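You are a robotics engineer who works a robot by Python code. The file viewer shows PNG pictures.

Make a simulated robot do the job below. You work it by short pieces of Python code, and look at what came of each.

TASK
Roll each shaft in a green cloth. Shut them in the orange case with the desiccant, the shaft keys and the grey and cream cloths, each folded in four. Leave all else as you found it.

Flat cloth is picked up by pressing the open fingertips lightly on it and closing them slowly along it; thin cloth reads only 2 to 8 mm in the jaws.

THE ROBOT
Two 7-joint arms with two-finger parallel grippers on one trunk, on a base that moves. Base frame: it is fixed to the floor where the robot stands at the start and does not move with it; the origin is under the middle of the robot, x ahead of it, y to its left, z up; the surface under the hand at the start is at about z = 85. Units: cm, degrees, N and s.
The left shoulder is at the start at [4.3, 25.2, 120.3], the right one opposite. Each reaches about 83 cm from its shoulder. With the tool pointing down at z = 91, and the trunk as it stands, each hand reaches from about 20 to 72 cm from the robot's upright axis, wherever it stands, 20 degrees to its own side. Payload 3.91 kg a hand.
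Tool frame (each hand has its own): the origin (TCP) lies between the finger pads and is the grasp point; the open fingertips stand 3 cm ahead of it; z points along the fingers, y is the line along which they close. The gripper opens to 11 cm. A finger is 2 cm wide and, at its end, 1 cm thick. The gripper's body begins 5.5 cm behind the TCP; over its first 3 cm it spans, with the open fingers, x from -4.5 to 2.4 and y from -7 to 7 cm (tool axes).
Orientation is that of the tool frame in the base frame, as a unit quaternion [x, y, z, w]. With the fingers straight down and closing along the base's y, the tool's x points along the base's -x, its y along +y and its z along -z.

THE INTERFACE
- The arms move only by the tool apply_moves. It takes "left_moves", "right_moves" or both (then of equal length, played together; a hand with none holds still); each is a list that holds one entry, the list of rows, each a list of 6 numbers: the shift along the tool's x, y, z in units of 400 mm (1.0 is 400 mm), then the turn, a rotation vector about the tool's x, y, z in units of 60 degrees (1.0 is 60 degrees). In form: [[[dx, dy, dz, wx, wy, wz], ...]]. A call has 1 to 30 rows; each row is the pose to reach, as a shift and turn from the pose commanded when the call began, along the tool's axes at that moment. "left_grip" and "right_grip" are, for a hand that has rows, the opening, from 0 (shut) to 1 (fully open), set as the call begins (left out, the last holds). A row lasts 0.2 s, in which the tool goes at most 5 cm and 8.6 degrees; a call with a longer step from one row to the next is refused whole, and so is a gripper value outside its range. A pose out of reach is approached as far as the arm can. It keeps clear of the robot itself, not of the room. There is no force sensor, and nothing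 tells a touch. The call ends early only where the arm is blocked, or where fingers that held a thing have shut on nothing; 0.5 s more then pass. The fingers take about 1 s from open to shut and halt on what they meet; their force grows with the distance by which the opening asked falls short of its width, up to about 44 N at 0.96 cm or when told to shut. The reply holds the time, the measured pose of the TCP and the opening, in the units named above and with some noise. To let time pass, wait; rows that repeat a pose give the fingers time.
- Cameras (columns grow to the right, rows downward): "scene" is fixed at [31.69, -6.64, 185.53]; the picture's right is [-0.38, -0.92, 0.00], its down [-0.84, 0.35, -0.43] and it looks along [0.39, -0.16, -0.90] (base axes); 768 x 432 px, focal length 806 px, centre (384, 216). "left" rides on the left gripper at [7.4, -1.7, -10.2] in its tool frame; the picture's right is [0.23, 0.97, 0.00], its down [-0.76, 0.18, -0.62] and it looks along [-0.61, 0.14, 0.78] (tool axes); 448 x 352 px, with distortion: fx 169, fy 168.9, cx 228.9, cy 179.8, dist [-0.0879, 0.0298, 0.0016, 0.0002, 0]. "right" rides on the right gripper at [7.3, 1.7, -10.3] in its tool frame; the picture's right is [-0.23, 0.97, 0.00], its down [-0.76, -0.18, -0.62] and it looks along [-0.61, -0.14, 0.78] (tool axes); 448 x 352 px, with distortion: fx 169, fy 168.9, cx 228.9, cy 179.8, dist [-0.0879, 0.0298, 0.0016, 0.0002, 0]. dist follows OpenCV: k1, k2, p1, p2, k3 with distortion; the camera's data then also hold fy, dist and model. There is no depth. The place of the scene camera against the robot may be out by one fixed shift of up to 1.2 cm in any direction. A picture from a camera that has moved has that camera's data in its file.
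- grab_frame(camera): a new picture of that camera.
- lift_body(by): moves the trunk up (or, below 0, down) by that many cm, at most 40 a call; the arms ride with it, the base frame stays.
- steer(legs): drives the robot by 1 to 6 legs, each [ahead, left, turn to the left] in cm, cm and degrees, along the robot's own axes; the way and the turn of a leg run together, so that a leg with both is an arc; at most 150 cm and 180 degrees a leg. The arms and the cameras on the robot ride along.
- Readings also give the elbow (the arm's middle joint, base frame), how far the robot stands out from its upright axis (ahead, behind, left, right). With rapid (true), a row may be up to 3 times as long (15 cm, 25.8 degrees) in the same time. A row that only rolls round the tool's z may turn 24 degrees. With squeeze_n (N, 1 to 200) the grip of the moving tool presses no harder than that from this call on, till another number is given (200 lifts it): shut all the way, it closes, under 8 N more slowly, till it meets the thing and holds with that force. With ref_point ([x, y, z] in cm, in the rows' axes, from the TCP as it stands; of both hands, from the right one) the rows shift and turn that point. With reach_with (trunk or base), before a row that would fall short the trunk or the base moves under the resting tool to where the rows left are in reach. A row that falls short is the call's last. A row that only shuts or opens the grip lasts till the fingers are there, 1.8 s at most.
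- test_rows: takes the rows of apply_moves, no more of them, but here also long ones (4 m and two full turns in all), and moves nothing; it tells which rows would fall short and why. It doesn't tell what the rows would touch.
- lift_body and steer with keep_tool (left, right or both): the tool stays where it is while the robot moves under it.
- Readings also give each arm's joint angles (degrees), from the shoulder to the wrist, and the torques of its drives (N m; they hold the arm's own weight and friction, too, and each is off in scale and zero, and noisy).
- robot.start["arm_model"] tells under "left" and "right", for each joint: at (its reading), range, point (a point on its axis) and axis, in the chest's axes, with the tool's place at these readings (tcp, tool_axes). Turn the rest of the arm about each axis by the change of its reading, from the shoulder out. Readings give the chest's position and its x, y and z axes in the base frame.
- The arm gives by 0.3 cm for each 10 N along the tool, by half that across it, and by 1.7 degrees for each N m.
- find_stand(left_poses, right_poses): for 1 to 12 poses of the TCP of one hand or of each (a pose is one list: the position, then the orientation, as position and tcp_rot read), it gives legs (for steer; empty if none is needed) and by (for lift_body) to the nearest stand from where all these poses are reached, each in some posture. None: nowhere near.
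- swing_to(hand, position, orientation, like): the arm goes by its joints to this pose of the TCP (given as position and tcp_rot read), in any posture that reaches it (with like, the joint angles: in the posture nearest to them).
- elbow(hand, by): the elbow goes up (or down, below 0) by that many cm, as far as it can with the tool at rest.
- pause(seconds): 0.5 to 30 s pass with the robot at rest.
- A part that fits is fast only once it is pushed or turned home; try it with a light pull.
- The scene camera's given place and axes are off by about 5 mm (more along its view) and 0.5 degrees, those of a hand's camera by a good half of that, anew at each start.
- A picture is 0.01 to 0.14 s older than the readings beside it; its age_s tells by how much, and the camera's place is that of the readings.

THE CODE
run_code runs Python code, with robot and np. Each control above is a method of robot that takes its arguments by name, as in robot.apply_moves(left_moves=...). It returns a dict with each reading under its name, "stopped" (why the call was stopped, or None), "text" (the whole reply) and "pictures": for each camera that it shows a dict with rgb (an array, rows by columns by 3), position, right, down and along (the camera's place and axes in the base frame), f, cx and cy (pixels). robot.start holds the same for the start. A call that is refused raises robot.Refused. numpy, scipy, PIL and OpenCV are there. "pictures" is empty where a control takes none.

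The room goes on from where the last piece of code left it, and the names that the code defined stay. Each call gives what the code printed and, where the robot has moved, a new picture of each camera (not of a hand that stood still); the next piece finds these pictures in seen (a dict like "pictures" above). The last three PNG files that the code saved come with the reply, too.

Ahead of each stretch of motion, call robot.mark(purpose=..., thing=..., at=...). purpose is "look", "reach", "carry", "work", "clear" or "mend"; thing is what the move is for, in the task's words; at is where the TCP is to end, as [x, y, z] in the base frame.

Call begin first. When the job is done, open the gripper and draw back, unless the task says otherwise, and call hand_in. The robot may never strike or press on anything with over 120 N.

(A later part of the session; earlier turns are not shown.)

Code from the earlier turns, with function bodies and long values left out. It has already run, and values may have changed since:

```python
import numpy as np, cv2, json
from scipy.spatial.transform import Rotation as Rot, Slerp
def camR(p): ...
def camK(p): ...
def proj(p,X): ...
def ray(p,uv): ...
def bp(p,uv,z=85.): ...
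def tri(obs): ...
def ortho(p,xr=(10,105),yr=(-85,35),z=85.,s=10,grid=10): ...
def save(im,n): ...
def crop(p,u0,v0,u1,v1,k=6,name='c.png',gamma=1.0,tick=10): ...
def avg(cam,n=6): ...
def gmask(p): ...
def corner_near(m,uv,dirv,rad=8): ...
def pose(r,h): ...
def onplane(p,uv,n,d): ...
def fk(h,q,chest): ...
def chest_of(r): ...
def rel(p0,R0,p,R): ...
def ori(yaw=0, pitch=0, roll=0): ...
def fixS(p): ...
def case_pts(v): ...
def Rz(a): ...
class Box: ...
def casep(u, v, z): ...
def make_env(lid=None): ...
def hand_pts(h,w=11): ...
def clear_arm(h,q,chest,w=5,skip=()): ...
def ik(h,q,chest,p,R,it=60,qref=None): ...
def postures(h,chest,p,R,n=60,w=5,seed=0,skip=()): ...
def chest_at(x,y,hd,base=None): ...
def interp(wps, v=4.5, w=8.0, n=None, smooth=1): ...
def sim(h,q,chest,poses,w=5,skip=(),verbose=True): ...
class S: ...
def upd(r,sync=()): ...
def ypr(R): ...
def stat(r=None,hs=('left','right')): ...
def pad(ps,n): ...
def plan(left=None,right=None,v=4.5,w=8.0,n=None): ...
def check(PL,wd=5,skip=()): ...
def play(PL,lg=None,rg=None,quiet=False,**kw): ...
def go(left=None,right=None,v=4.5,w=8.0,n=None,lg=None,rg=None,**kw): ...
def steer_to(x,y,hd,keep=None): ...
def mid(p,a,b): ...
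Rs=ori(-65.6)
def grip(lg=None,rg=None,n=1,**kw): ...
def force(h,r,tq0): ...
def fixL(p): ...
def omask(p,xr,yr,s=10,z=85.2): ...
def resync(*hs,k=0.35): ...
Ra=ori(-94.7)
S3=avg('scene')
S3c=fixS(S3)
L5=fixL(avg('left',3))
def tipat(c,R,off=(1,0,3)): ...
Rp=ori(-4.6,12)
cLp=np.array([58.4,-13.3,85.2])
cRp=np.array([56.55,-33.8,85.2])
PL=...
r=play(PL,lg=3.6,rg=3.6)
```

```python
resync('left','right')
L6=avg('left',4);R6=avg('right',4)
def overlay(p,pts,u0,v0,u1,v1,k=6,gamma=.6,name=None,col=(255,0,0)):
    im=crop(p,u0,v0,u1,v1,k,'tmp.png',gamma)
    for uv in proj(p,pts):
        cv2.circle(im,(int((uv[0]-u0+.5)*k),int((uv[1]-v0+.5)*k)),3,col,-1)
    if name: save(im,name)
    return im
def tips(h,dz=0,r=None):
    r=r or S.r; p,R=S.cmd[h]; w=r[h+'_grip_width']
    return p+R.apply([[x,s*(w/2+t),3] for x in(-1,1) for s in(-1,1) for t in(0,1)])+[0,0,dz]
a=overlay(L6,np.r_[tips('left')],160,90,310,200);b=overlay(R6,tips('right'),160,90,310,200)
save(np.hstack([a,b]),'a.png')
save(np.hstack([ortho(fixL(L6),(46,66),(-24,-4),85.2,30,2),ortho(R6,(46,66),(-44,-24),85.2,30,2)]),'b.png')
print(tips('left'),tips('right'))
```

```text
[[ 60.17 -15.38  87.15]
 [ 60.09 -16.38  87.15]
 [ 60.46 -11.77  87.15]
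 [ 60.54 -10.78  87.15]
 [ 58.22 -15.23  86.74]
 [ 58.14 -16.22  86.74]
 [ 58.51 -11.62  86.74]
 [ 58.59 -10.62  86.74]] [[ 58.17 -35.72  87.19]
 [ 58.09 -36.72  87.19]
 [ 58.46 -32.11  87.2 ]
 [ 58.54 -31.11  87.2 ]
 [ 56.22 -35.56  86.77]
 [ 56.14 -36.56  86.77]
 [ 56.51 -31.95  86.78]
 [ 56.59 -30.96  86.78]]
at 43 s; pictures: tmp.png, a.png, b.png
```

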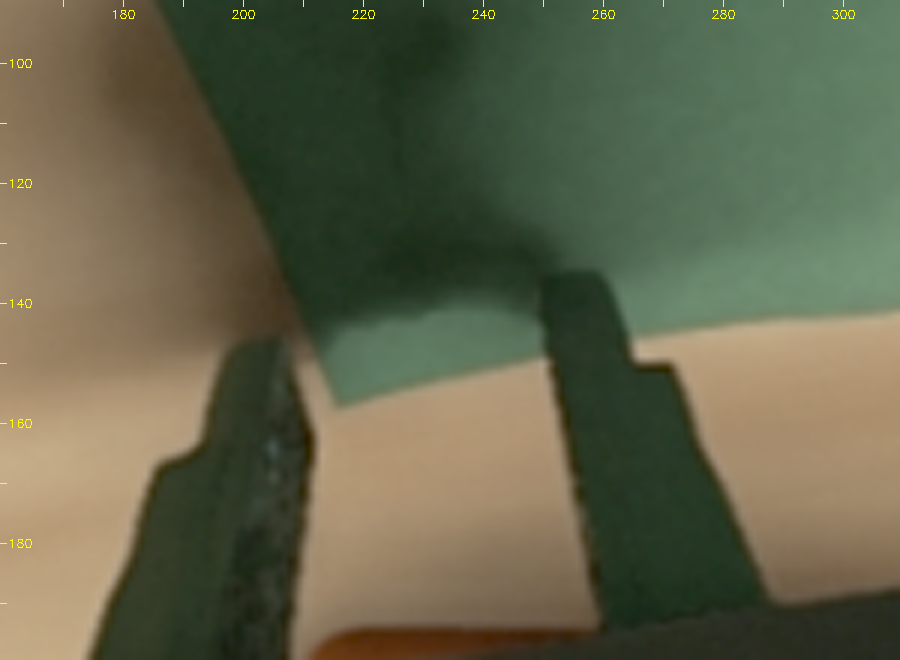

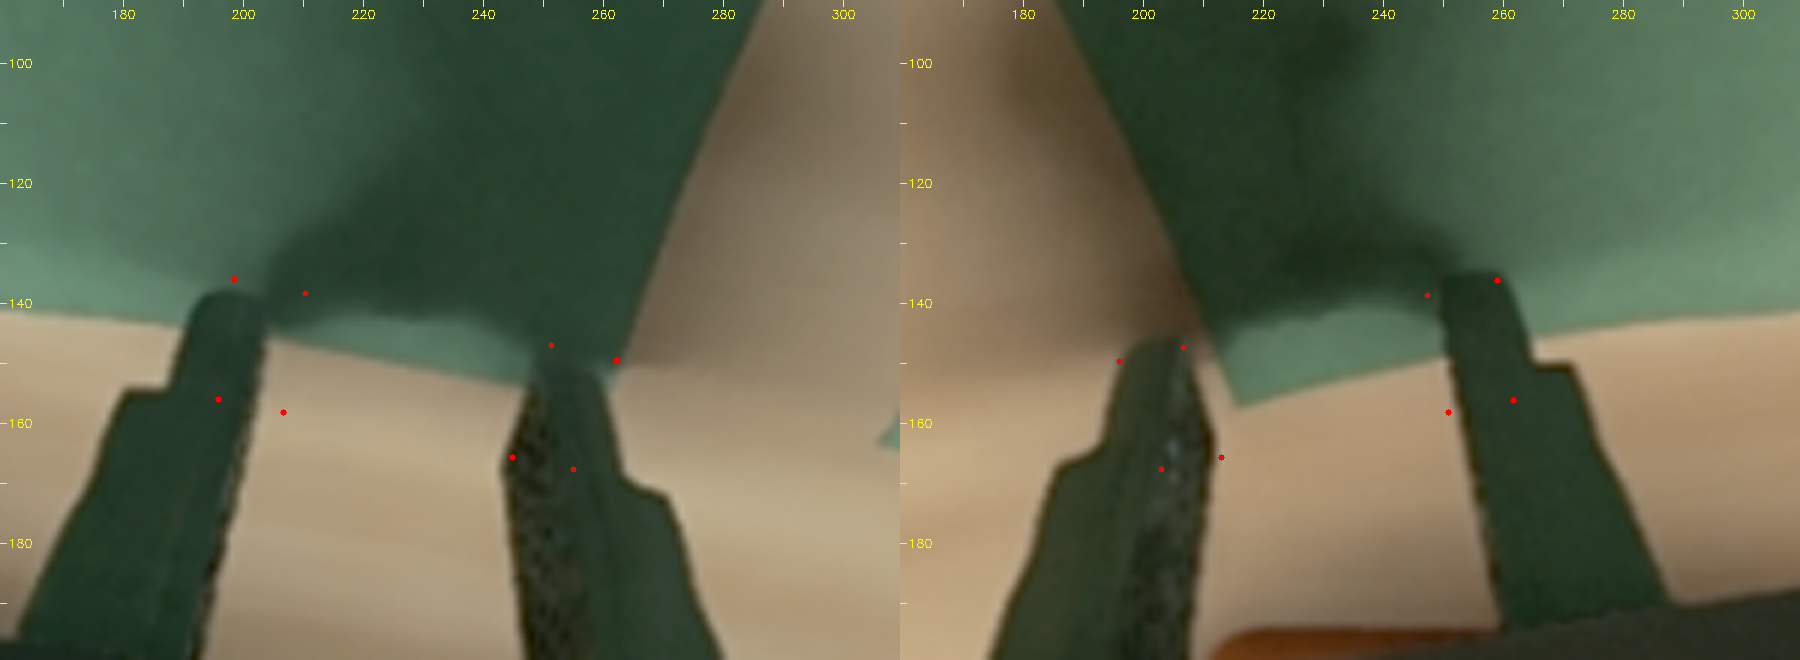

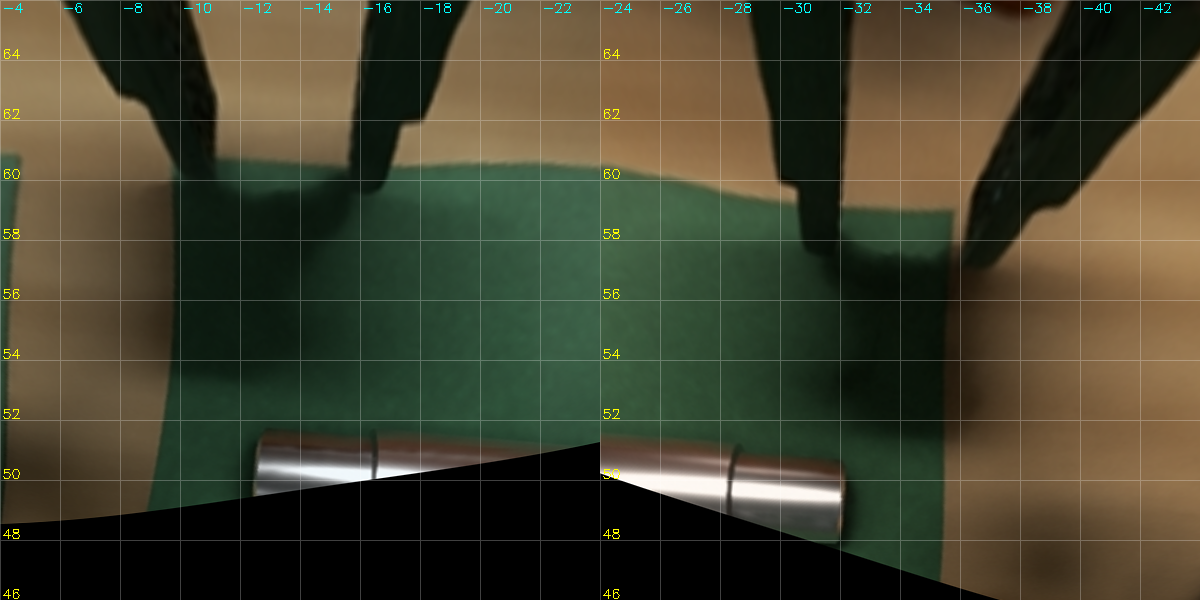

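```python
def fixL(p):
    q=dict(p); q['position']=np.array(p['position'])-(-0.36*np.array(p['right'])+0.22*np.array(p['down']))*np.array([1,1,1])*1.0; return q
def fixR(p):
    q=dict(p); q['position']=np.array(p['position'])-(0.09*np.array(p['right'])-0.18*np.array(p['down'])); return q
# sign check: predicted tips must move onto the seen ones
print(proj(L6,tips('left')[4]),proj(fixL(L6),tips('left')[4]),proj(R6,tips('right')[6]),proj(fixR(R6),tips('right')[6]))
```

```text
[[210.34 138.44]] [[206.06 141.04]] [[247.42 138.68]] [[248.46 136.59]]
at 43 s; pictures: none, as the robot has not moved
```

```python
cLp=np.array([58.7,-13.0,85.0]);cRp=np.array([56.8,-32.7,85.0])
tqL=np.array(S.r['left_joint torques']);tqR=np.array(S.r['right_joint torques'])
r=go(left=[(tipat(cLp+[0,0,.8],Rp),Rp),(tipat(cLp,Rp),Rp)],right=[(tipat(cRp+[0,0,.8],Rp),Rp),(tipat(cRp,Rp),Rp)],n=4)
print(force('left',r,tqL),force('right',r,tqR))
```

```text
t 43.9 stopped None base [-1.26, -24.5, -3.4] out [63.0, 28.0, 44.0, 32.0]
  left [ 59.05 -12.98  88.4 ] dev [-0.    0.05  0.26] [ 0.  -0.2 -0.1] w 3.62 elb [34.0, 9.79, 107.31] q [83, 24, -71, 77, 56, -83, 47] (8.3, 'body', 'table')
  right [ 57.21 -32.74  88.78] dev [ 0.06 -0.01  0.64] [ 0.1 -0.4  0. ] w 3.62 elb [28.49, -49.62, 100.51] q [69, 0, -42, 70, 25, -98, 40] (3.6, 'wrist', 'lid')
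[-1.49  0.67 -5.26] [  1.15   3.46 -11.9 ]
at 44 s; pictures: scene, right, left
```

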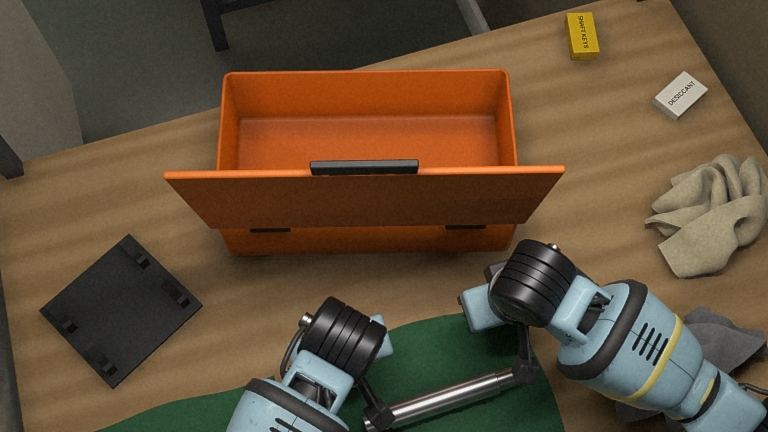

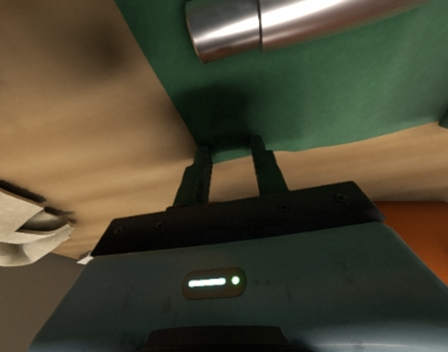

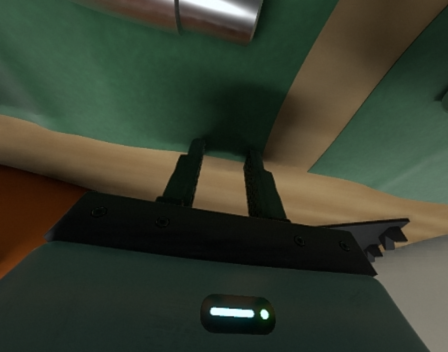

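```python
ZC={'left':85.26,'right':85.64}
robot.mark(purpose='work',thing='green cloth',at=tipat(cLp,Rp).tolist())
ey=Rz(-4.6).apply([0,1,0])
cRp[2]=85.38
for w_,sh in ((2.9,.35),(2.2,.7),(1.5,1.05),(0,1.6)):
    r=play({'left':[(tipat(cLp-ey*sh,Rp),Rp)],'right':[(tipat(cRp+ey*sh,Rp),Rp)]},lg=w_,rg=w_,quiet=True)
    print(r['time'],r['left_grip_width'],r['right_grip_width'])
r=grip(0,0)
L7=avg('left',3);R7=avg('right',3)
save(np.hstack([crop(L7,120,40,340,220,4,gamma=.55),crop(R7,120,40,340,220,4,gamma=.55)]),'c.png')
```

```text
44.7 2.91 2.94
45.5 2.21 2.24
46.2 1.5 1.54
47.0 0.19 0.22
t 47.3 stopped None base [-1.25, -24.5, -3.4] out [63.0, 28.0, 43.0, 32.0]
  left [ 58.9  -14.49  88.42] dev [-0.02  0.13  0.28] [-0.3 -0.  -0. ] w 0.19 elb [34.32, 8.67, 107.21] q [83, 22, -71, 76, 56, -84, 48] (8.3, 'body', 'table')
  right [ 57.29 -31.16  88.79] dev [ 0.01 -0.03  0.27] [-0.  -0.3  0.2] w 0.22 elb [28.8, -48.41, 100.79] q [70, -2, -43, 68, 24, -98, 41] (4.0, 'wrist', 'lid')
at 47 s; pictures: scene, right, left, c.png
```

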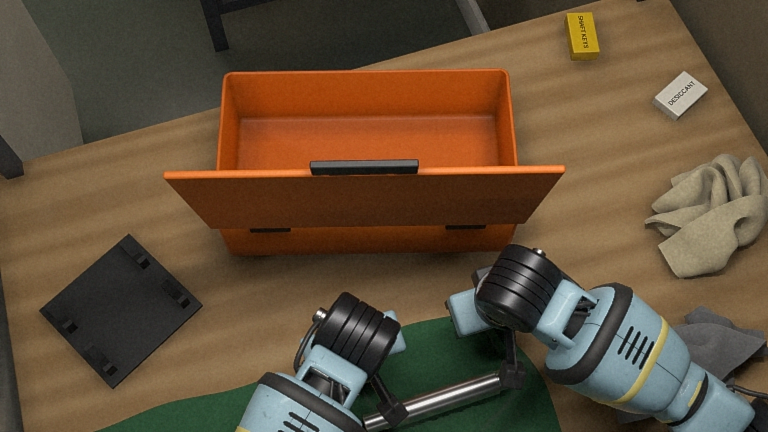

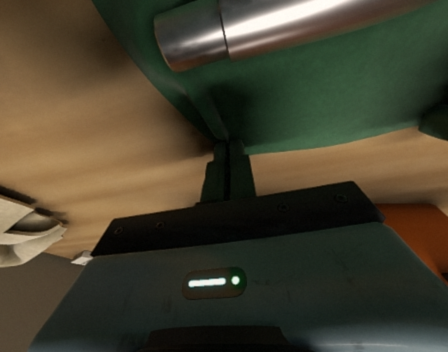

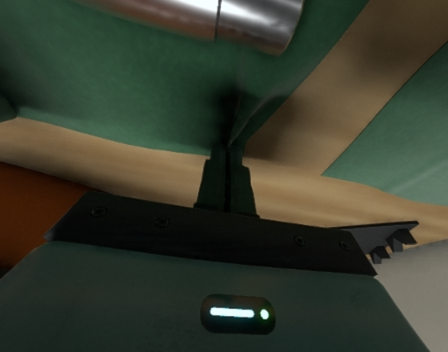

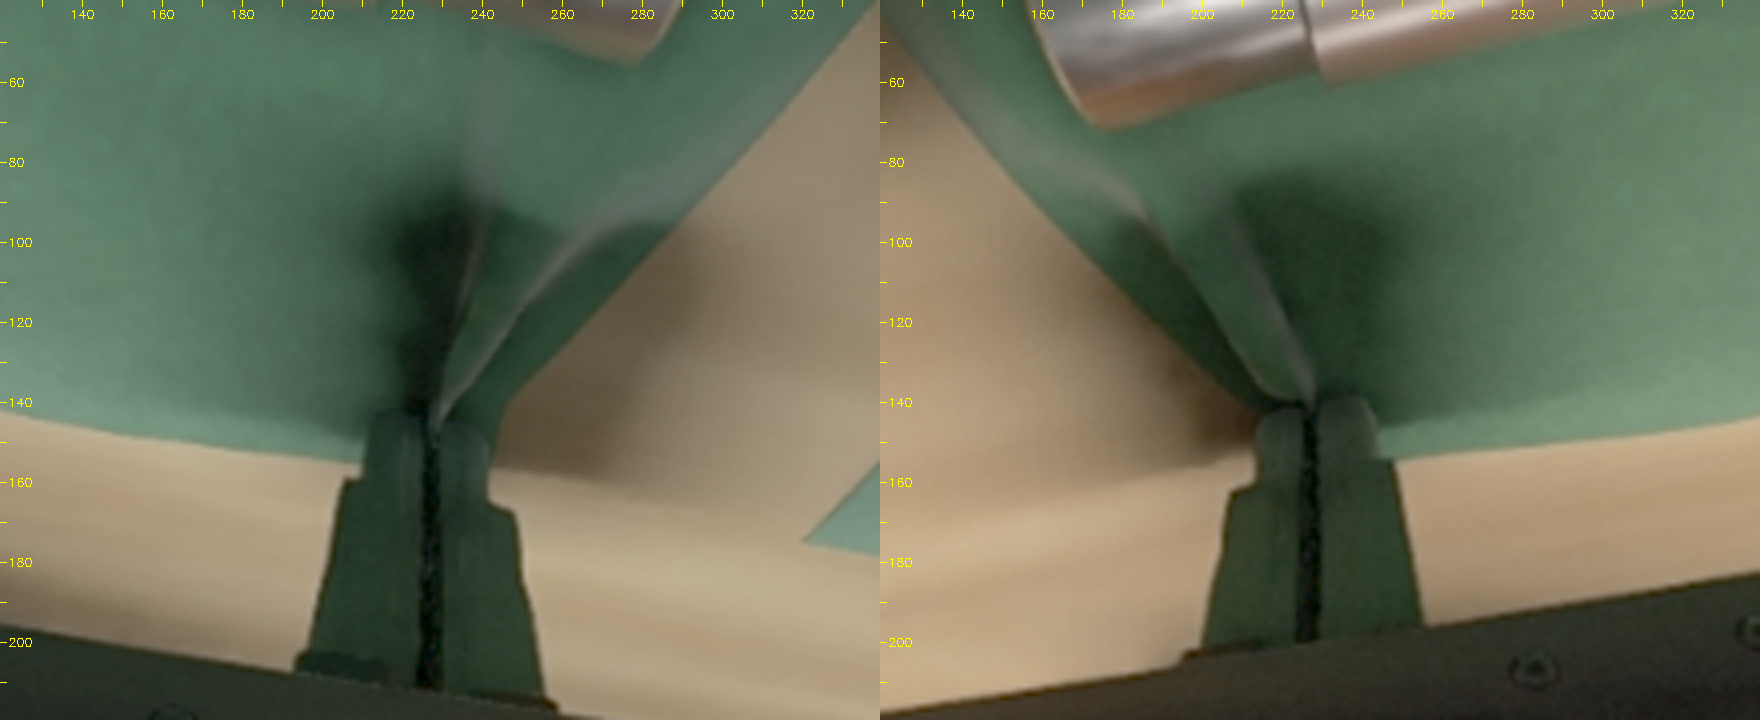

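```python
ex=Rz(-4.6).apply([1,0,0]);ez=np.array([0,0,1.])
aL=cLp-ey*1.6-ex*8.05;aL[2]=ZC['left']-.1; aR=cRp+ey*1.6-ex*7.65;aR[2]=ZC['right']-.1
arc=[(7.4,1.3,14),(6.2,2.9,18),(3.8,5.0,25),(1,5.9,32),(-1.5,5.2,39),(-2.8,3.4,44),(-3.0,1.9,46)]
def arcw(a,k=1): return [(tipat(a+ex*(dx*k if dx>0 else dx)+ez*dz,ori(-4.6,t)),ori(-4.6,t)) for dx,dz,t in arc]
robot.mark(purpose='work',thing='green cloth',at=arcw(aL)[-1][0].tolist())
PL=plan(left=arcw(aL),right=arcw(aR,.95),v=1.5);check(PL,1);r=play(PL)
L8=avg('left',3);R8=avg('right',3);S8=avg('scene',3)
save(np.hstack([crop(L8,0,0,448,230,2,gamma=.55),crop(R8,0,0,448,230,2,gamma=.55)]),'c.png')
```

```text
left q [ 71.  39. -82. 124.  11. -85.  82.] elbow [ 27.  18. 103.] worst (4.4, 'cam', 'table', 11) err 0.0
right q [ 51.  13. -62. 114.  -7. -97.  62.] elbow [ 20. -56.  93.] worst (2.8, 'upper', 'table', 9) err 0.0
t 50.3 stopped None base [-1.25, -24.5, -3.4] out [50.0, 28.0, 51.0, 37.0]
  left [ 46.11 -13.51  89.88] dev [0.01 0.08 0.02] [-0.1 -0.1 -0.3] w 0.19 elb [27.4, 18.1, 103.21] q [70, 40, -81, 125, 11, -85, 81] (4.4, 'cam', 'table')
  right [ 44.88 -30.18  90.22] dev [ 0.03 -0.05 -0.02] [-0.1 -0.1  0.1] w 0.22 elb [19.89, -55.79, 92.89] q [51, 13, -62, 114, -7, -97, 62] (2.8, 'upper', 'table')
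at 50 s; pictures: scene, right, left, c.png
```

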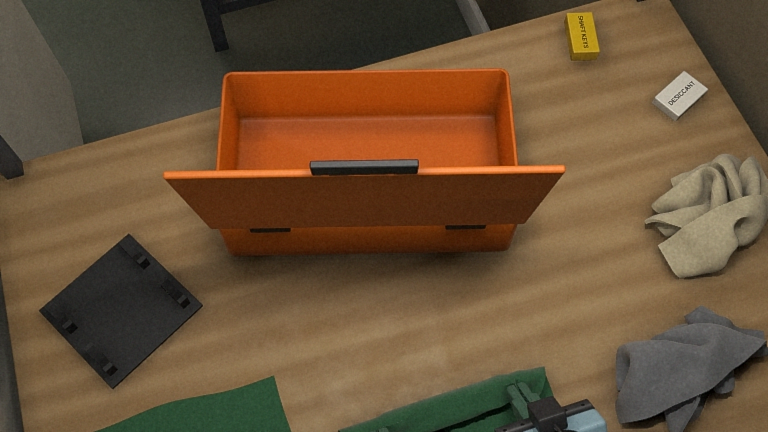

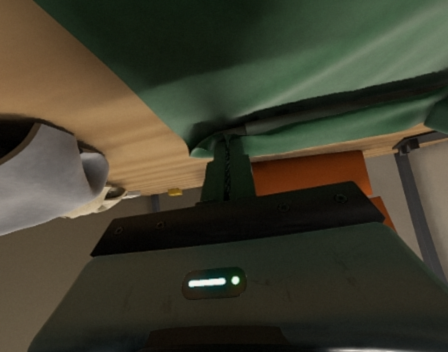

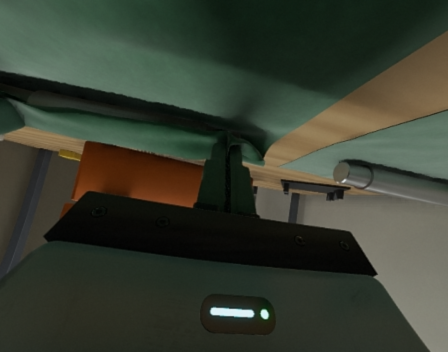

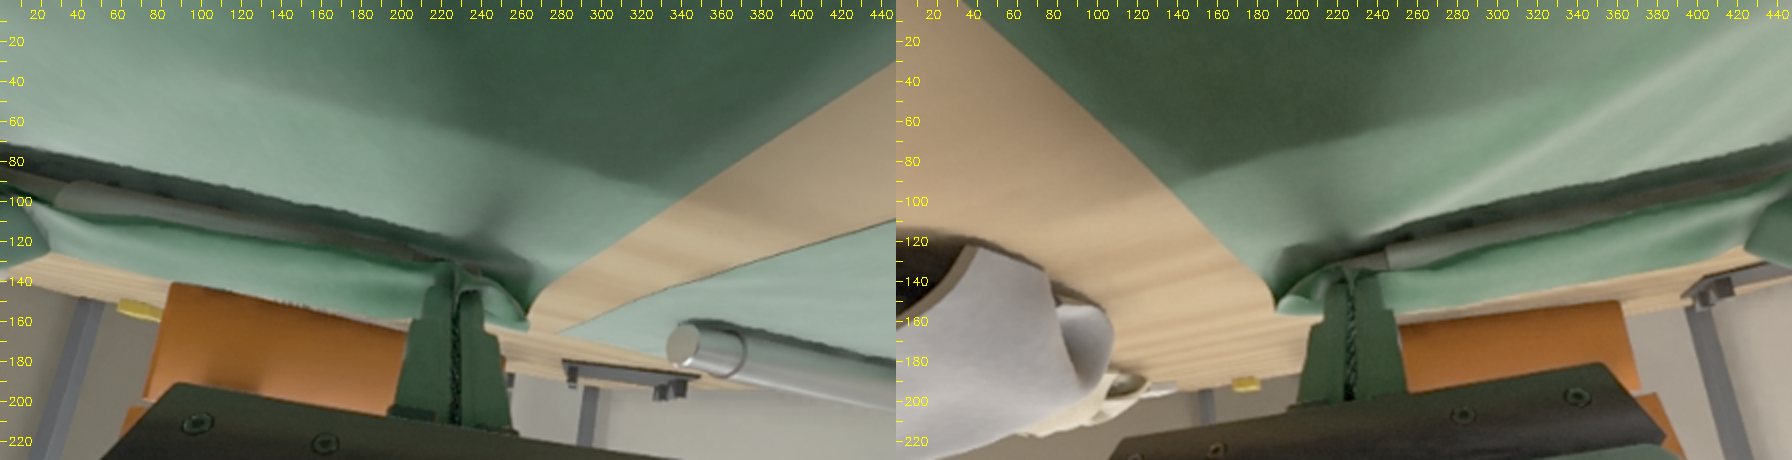

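```python
def virt(p,target,fov=70,size=(900,600),gamma=.55,up=(0,0,1)):
    o=np.array(p['position']);z=np.array(target,float)-o;z/=np.linalg.norm(z);x=np.cross(z,up);x/=np.linalg.norm(x);y=np.cross(z,x)
    f=size[0]/2/np.tan(np.radians(fov/2));U,V=np.meshgrid(np.arange(size[0])-size[0]/2,np.arange(size[1])-size[1]/2)
    d=(U[...,None]*x+V[...,None]*y+f*z).reshape(-1,3);d/=np.linalg.norm(d,axis=1,keepdims=True)
    uv=proj(p,o+d*30).astype(np.float32)
    uv[d@np.array(p['along'])<0.4]=-1e4
    im=cv2.remap(np.ascontiguousarray(p['rgb']),uv[:,0].reshape(U.shape),uv[:,1].reshape(U.shape),cv2.INTER_CUBIC)
    q={'position':o,'right':x,'down':y,'along':z,'f':f,'cx':size[0]/2,'cy':size[1]/2,'rgb':(np.clip(im/255.,0,1)**gamma*255).astype(np.uint8)}
    return q
def vshow(ps,name='v.png',**kw):
    save(np.vstack([virt(p,t,**kw)['rgb'] for p,t in ps]),name)
vshow([(L8,[49,-19,87]),(R8,[48,-26,87])],fov=90,size=(1200,400))
crop(S8,320,350,620,432,4,'a.png',.5)
```

```text
at 50 s; pictures: v.png, a.png
```

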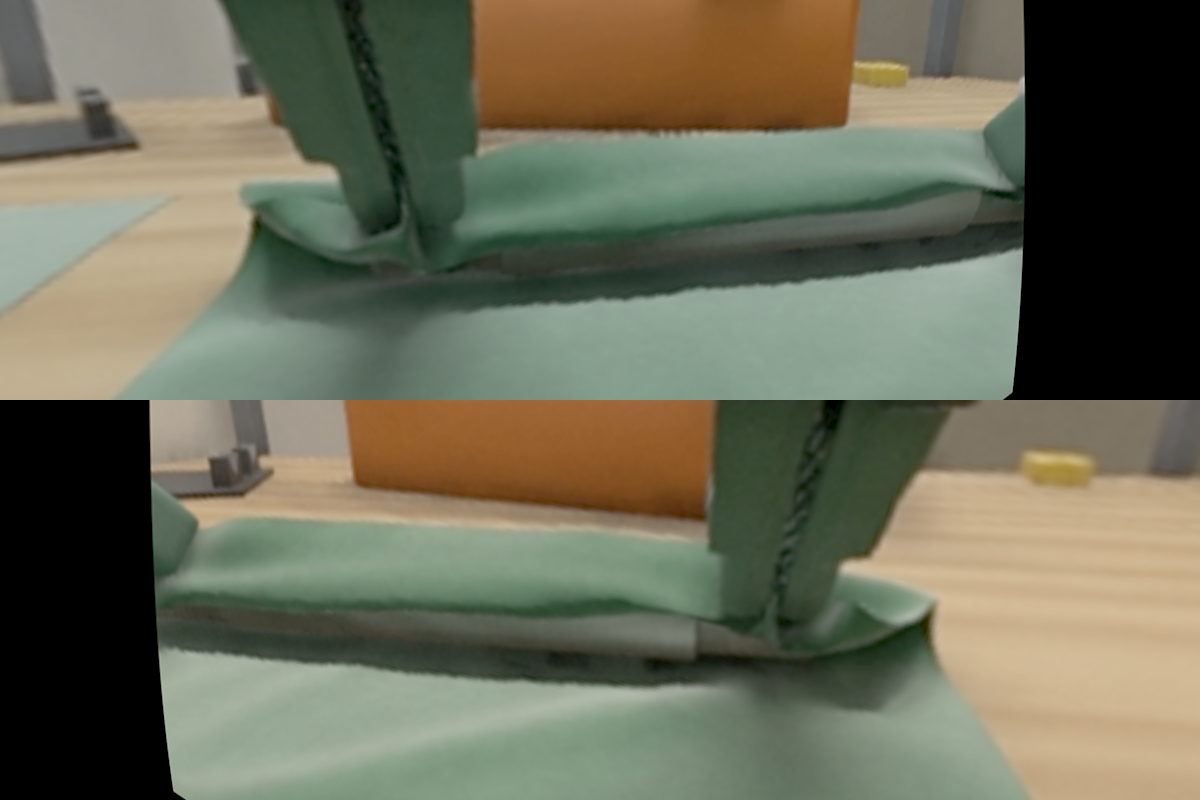

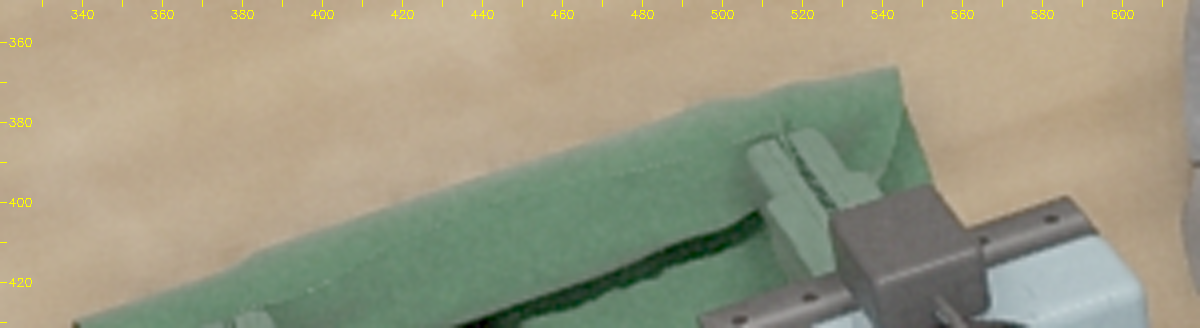

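```python
robot.mark(purpose='clear',thing='green cloth',at=tipat(aL-ex*6+ez*4,ori(-4.6,46)).tolist())
Rt=ori(-4.6,46)
def relw(a): return [(tipat(a+ex*dx+ez*dz,Rt),Rt) for dx,dz in((-3.0,1.7),(-3.1,1.5),(-4.2,1.3),(-5.5,1.8),(-6.3,4.0))]
r=play({'left':relw(aL),'right':relw(aR)},lg=3,rg=3)
L8=fixL(avg('left',3));R8=fixR(avg('right',3));S8=avg('scene',3)
vshow([(L8,[49,-19,87]),(R8,[48,-26,87])],fov=90,size=(1200,400))
crop(S8,320,350,620,432,4,'a.png',.5)
```

```text
t 51.9 stopped None base [-1.25, -24.5, -3.4] out [46.0, 28.0, 52.0, 37.0]
  left [ 42.82 -13.18  91.92] dev [ 0.01  0.15 -0.04] [-0.1 -0.1 -0.3] w 2.98 elb [27.11, 18.81, 103.4] q [70, 41, -81, 132, 11, -91, 83] (6.5, 'cam', 'table')
  right [ 41.51 -29.97  92.32] dev [-0.05 -0.1  -0.02] [-0.1 -0.1  0.1] w 3.01 elb [19.6, -55.59, 92.51] q [50, 13, -63, 122, -8, -104, 63] (2.7, 'upper', 'table')
at 52 s; pictures: scene, right, left, v.png, a.png
```

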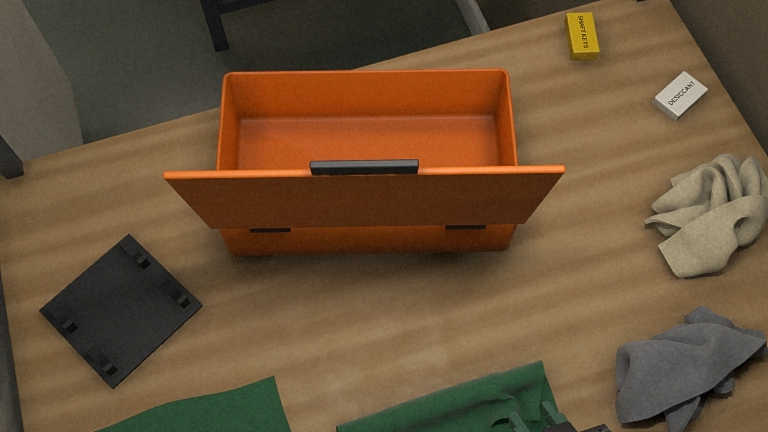

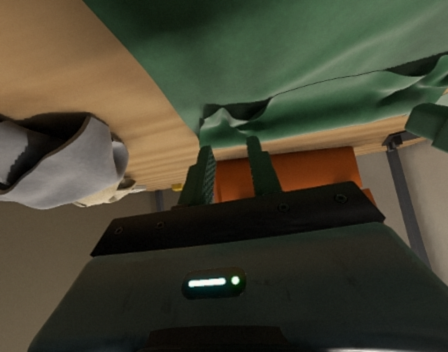

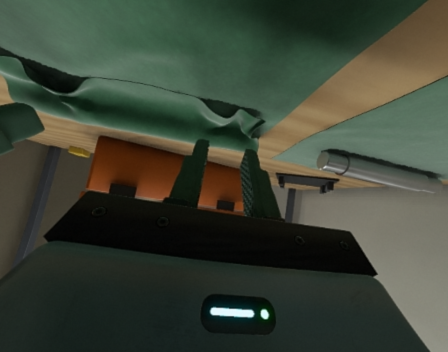

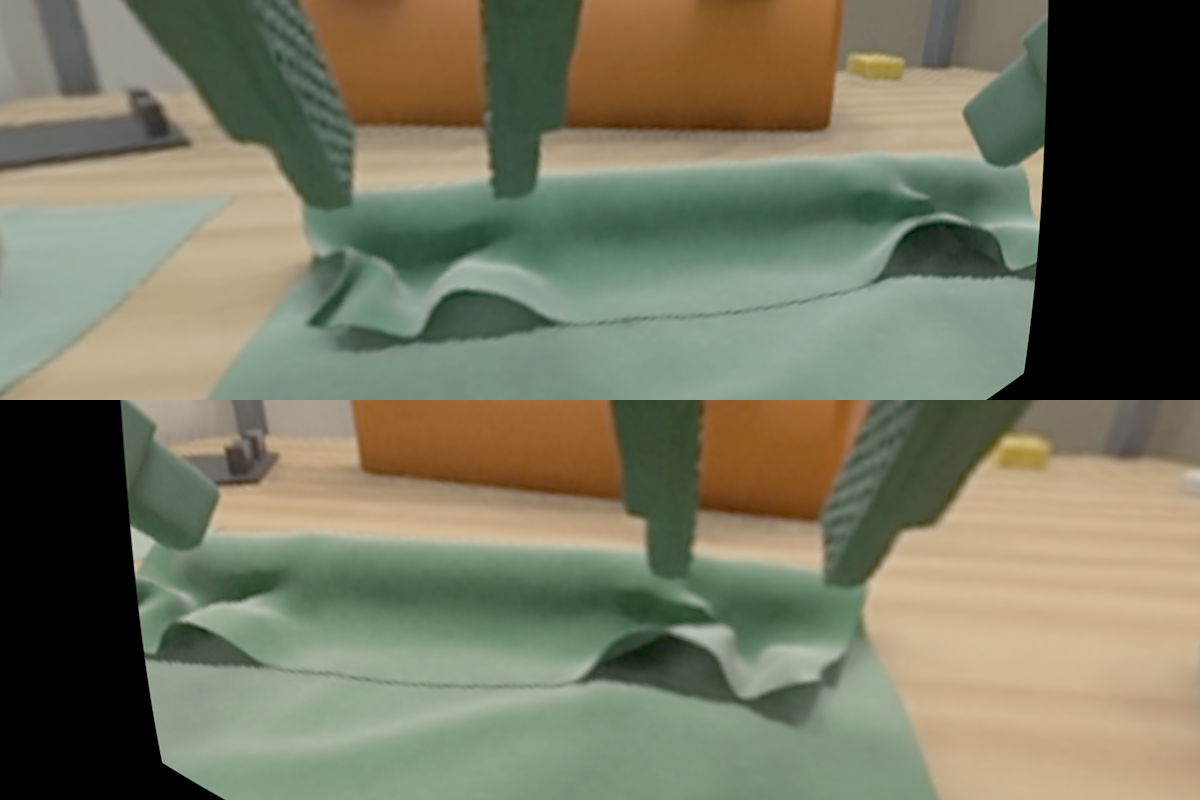

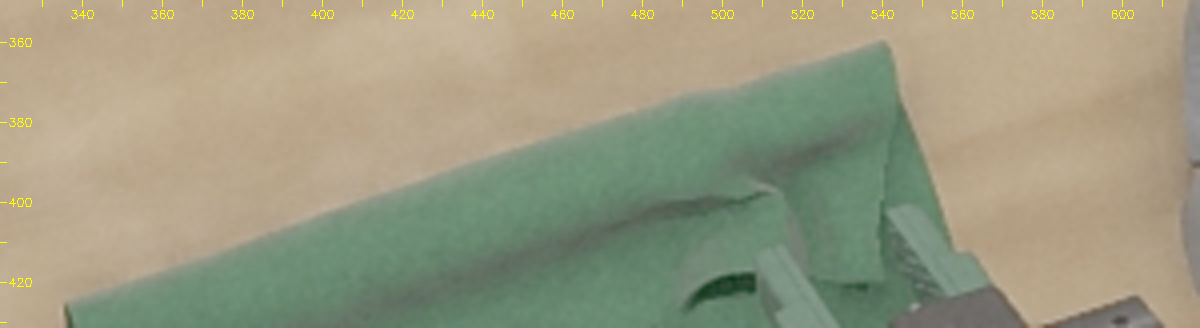

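```python
resync('left','right')
S8c=fixS(S8)
save(ortho(S8c,(40,56),(-40,-6),86.8,30,2),'a.png')
save(np.vstack([ortho(L8,(38,54),(-40,-6),85.3,30,2),ortho(R8,(38,54),(-40,-6),85.65,30,2)]),'b.png')
```

```text
at 52 s; pictures: a.png, b.png
```

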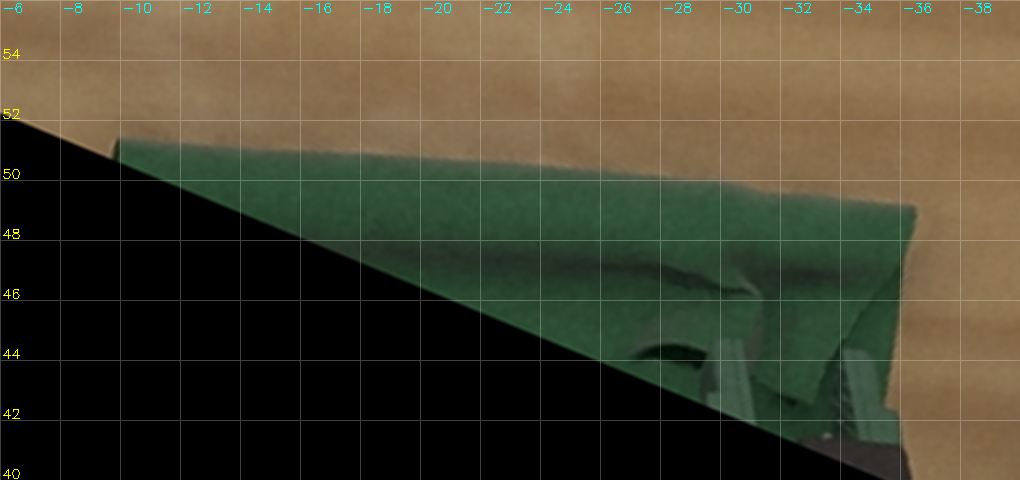

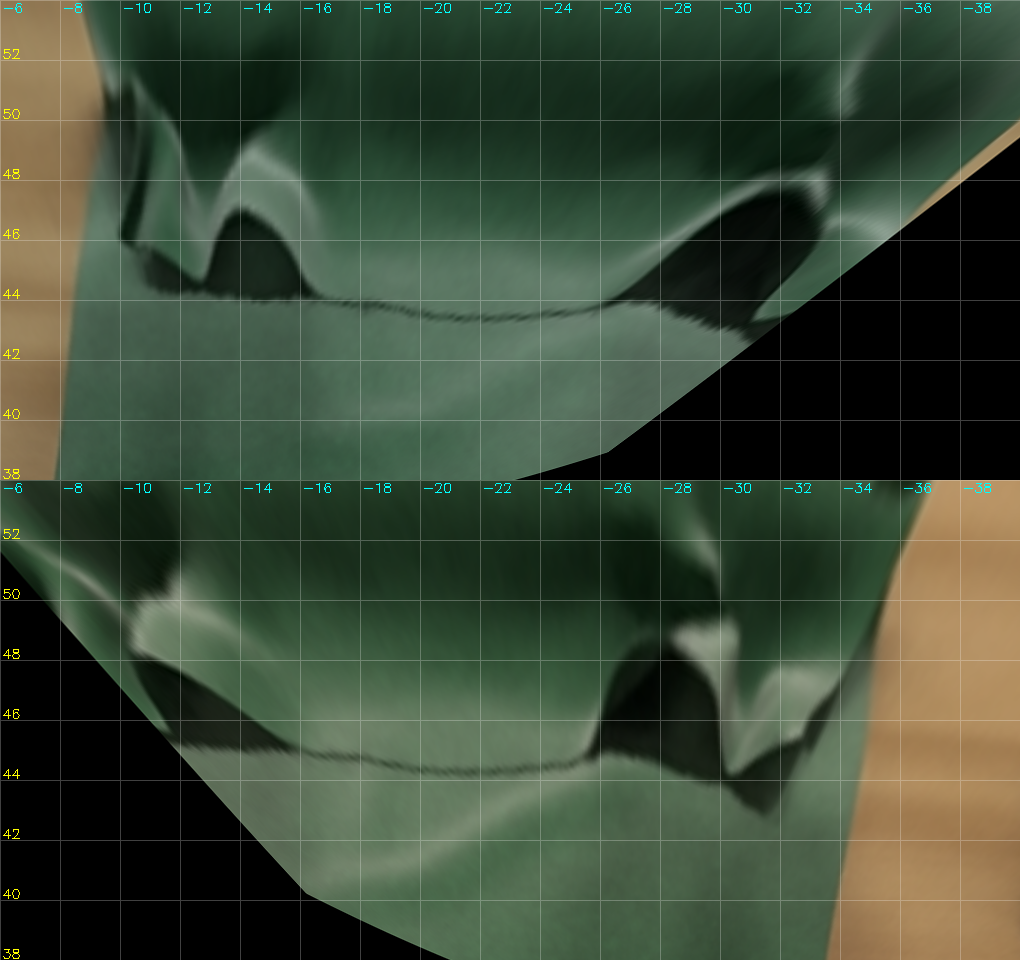

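```python
def rake_pose(axis0,zt,s,yaw=-4.4,rho=1.65,beta=40,tip0=0.5,press=0.0,k=1.0):
    # axis0: xy of the roll axis at the start of the stroke; s: rolled distance
    e=Rz(yaw).apply([1,0,0]);b=np.radians(beta);R=ori(yaw,90-beta)
    c0=np.array([axis0[0],axis0[1],zt+rho]); n=e*np.sin(b)+ez*np.cos(b); t=e*np.cos(b)-ez*np.sin(b)
    s1=(rho+rho*np.cos(b)-tip0)/np.sin(b)
    c=c0-e*s
    if s*k<=s1: tip=c+n*(rho-press)+t*(s1-s*k)
    else:
        a=b-(s*k-s1)/rho; tip=c+(rho-press)*(e*np.sin(a)+ez*np.cos(a))
    return tipat(tip,R),R
axB=np.array([49.25,-22.2]);ztR=ZC['right']-.1
p0_,R0_=rake_pose(axB,ztR,0,press=-0.35);tdir=R0_.apply([0,0,1])
robot.mark(purpose='work',thing='shaft in green cloth',at=rake_pose(axB,ztR,5.3)[0].tolist())
PL=plan(left=[([43,-6,94],ori(-10,35)),([45,-1,96],ori(-20,12))],right=[([44.5,-27,93],R0_),(p0_-tdir*4.2+[0,0,.6],R0_),(p0_-tdir*3,R0_),(p0_,R0_)],v=2.6,w=6)
check(PL,9);r=play(PL,rg=9);resync('left','right');tqR=np.array(r['right_joint torques'])
r=play({'right':[rake_pose(axB,ztR,s,press=pr) for s,pr in((0,0),(0.2,.12),(.5,.15),(.85,.15),(1.2,.15),(1.5,.15))]});print(force('right',r,tqR))
def look(n=3):
    global Lk,Rk,Sk
    Lk=fixL(avg('left',n));Rk=fixR(avg('right',n));Sk=fixS(avg('scene',n))
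look()
vshow([(Lk,[46,-19,86]),(Rk,[46,-22,86.5])],fov=80,size=(1200,500))
save(ortho(Sk,(40,56),(-40,-6),86.8,30,2),'a.png')
```

```text
left q [ 86.  59. -72. 121.  70. -85.  43.] elbow [ 25.  26. 113.] worst (2.0, 'upper', 'cab', 7) err 0.0
right q [ 58.  -0. -64.  91. -11. -87.  65.] elbow [ 24. -48.  95.] worst (2.4, 'upper', 'table', 1) err 0.0
t 54.5 stopped None base [-1.25, -24.5, -3.4] out [56.0, 28.0, 59.0, 32.0]
  left [45.03 -1.01 95.97] dev [ 0.03 -0.01 -0.03] [-0.2  0.   0.1] w 2.98 elb [24.58, 26.29, 112.79] q [84, 58, -71, 120, 70, -86, 43] (2.1, 'upper', 'cab')
  right [ 51.85 -22.41  89.02] dev [ 0.1  -0.02  0.02] [-0.   0.   0.1] w 8.99 elb [23.68, -48.3, 95.2] q [58, 0, -65, 90, -10, -86, 66] (2.6, 'cam', 'table')
t 56.2 stopped None base [-1.25, -24.5, -3.4] out [53.0, 28.0, 59.0, 32.0]
  right [ 48.8  -22.11  89.53] dev [ 0.01  0.05 -0.05] [-0.   0.   0.1] w 8.99 elb [22.61, -48.51, 94.23] q [56, 0, -66, 96, -12, -91, 66] (2.7, 'upper', 'table')
[-0.26  1.31  0.22]
at 56 s; pictures: scene, right, left, v.png, a.png
```

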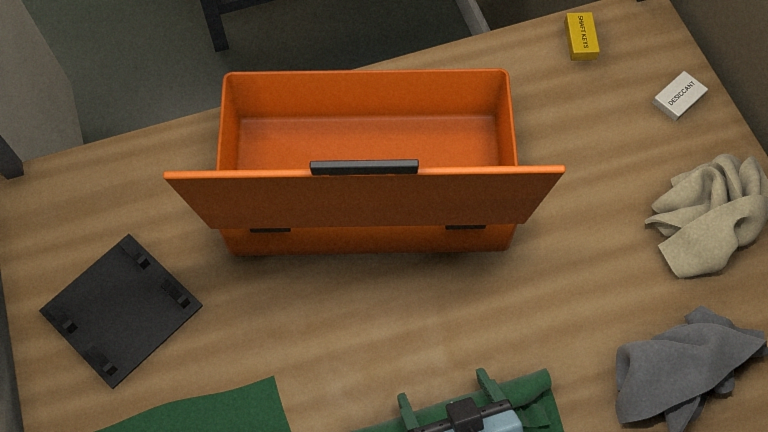

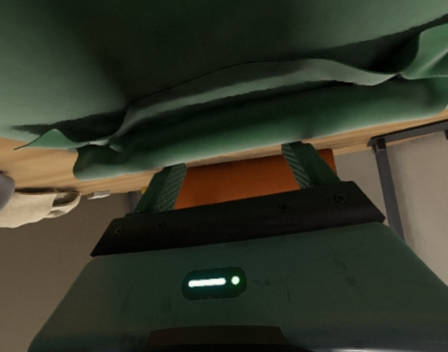

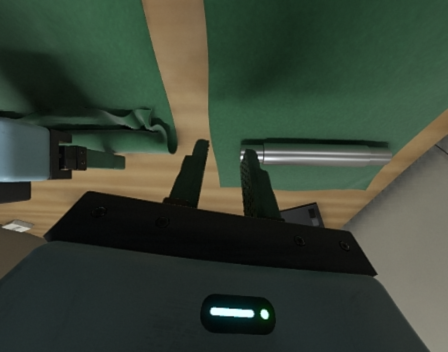

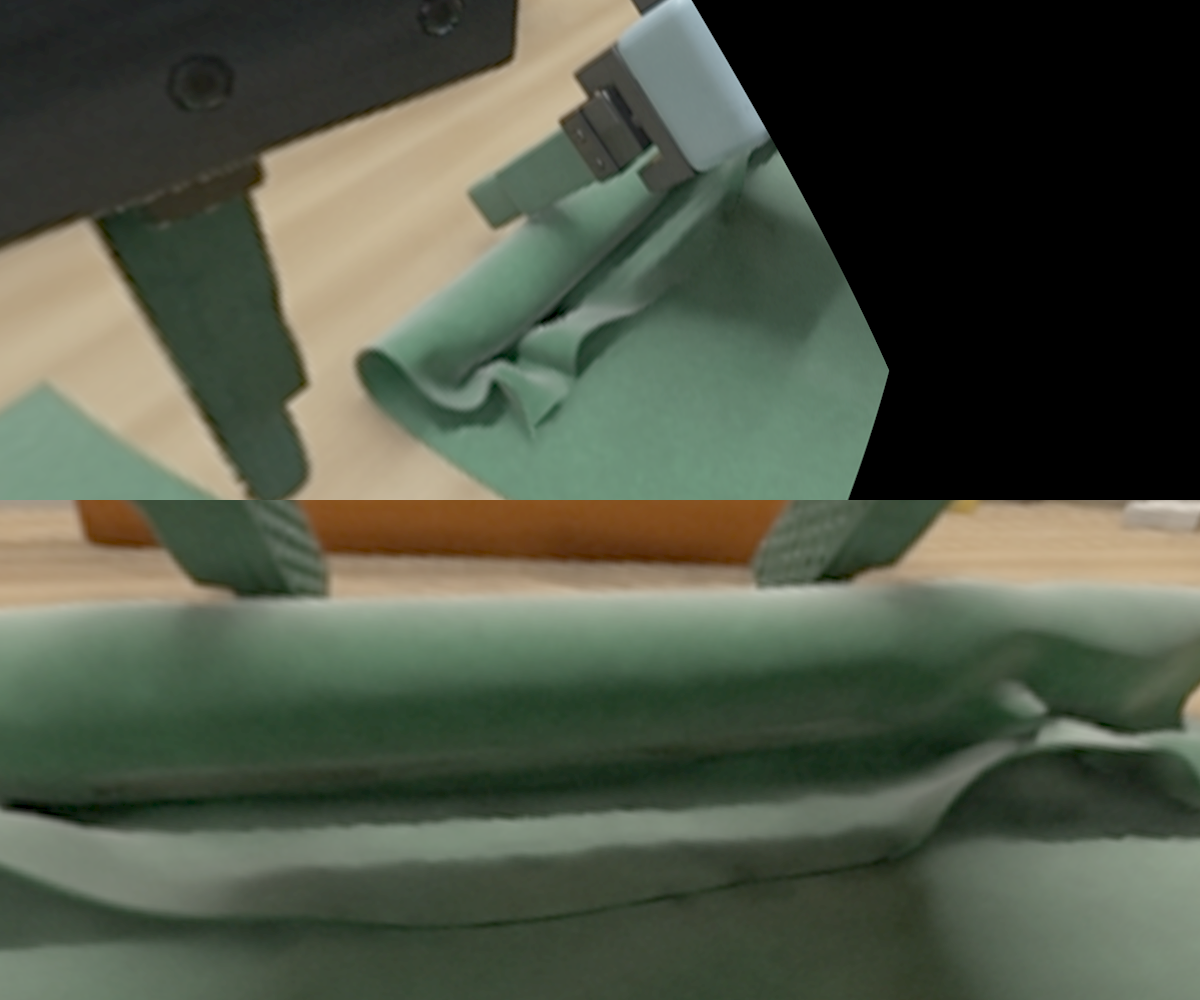

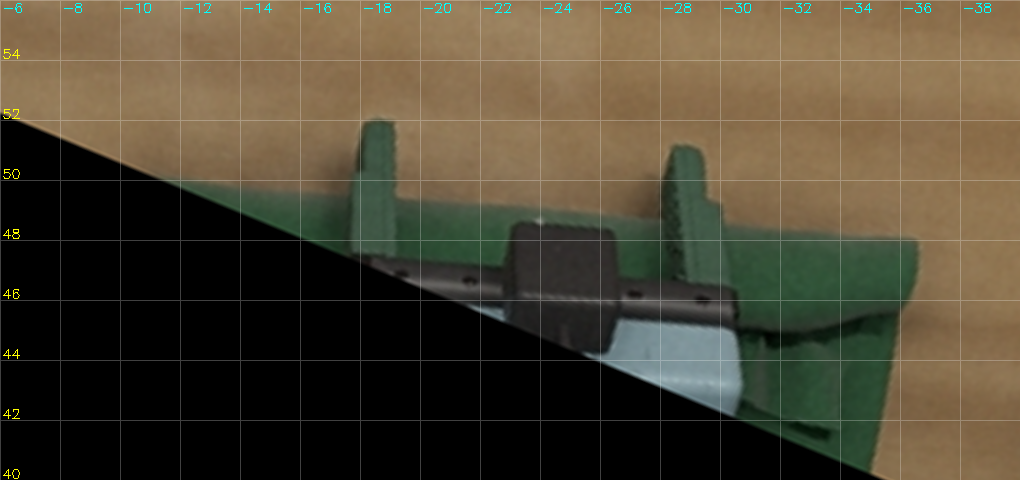

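```python
r=play({'right':[rake_pose(axB,ztR,s,press=.15) for s in(1.9,2.35,2.8,3.25,3.7,4.1,4.5,4.85,5.1,5.25)]});print(force('right',r,tqR))
look()
vshow([(Lk,[43,-17,86]),(Rk,[43,-22,86.5])],fov=80,size=(1200,500))
save(ortho(Sk,(36,52),(-40,-6),86.8,30,2),'a.png')
```

```text
t 58.7 stopped None base [-1.25, -24.5, -3.4] out [48.0, 28.0, 59.0, 32.0]
  right [ 42.02 -21.56  91.3 ] dev [-0.04  0.09 -0.05] [0.1 0.  0.1] w 8.99 elb [20.59, -48.49, 92.69] q [52, 1, -70, 108, -17, -102, 66] (2.5, 'upper', 'table')
[-3.58  0.21 -2.82]
at 59 s; pictures: scene, right, v.png, a.png
```

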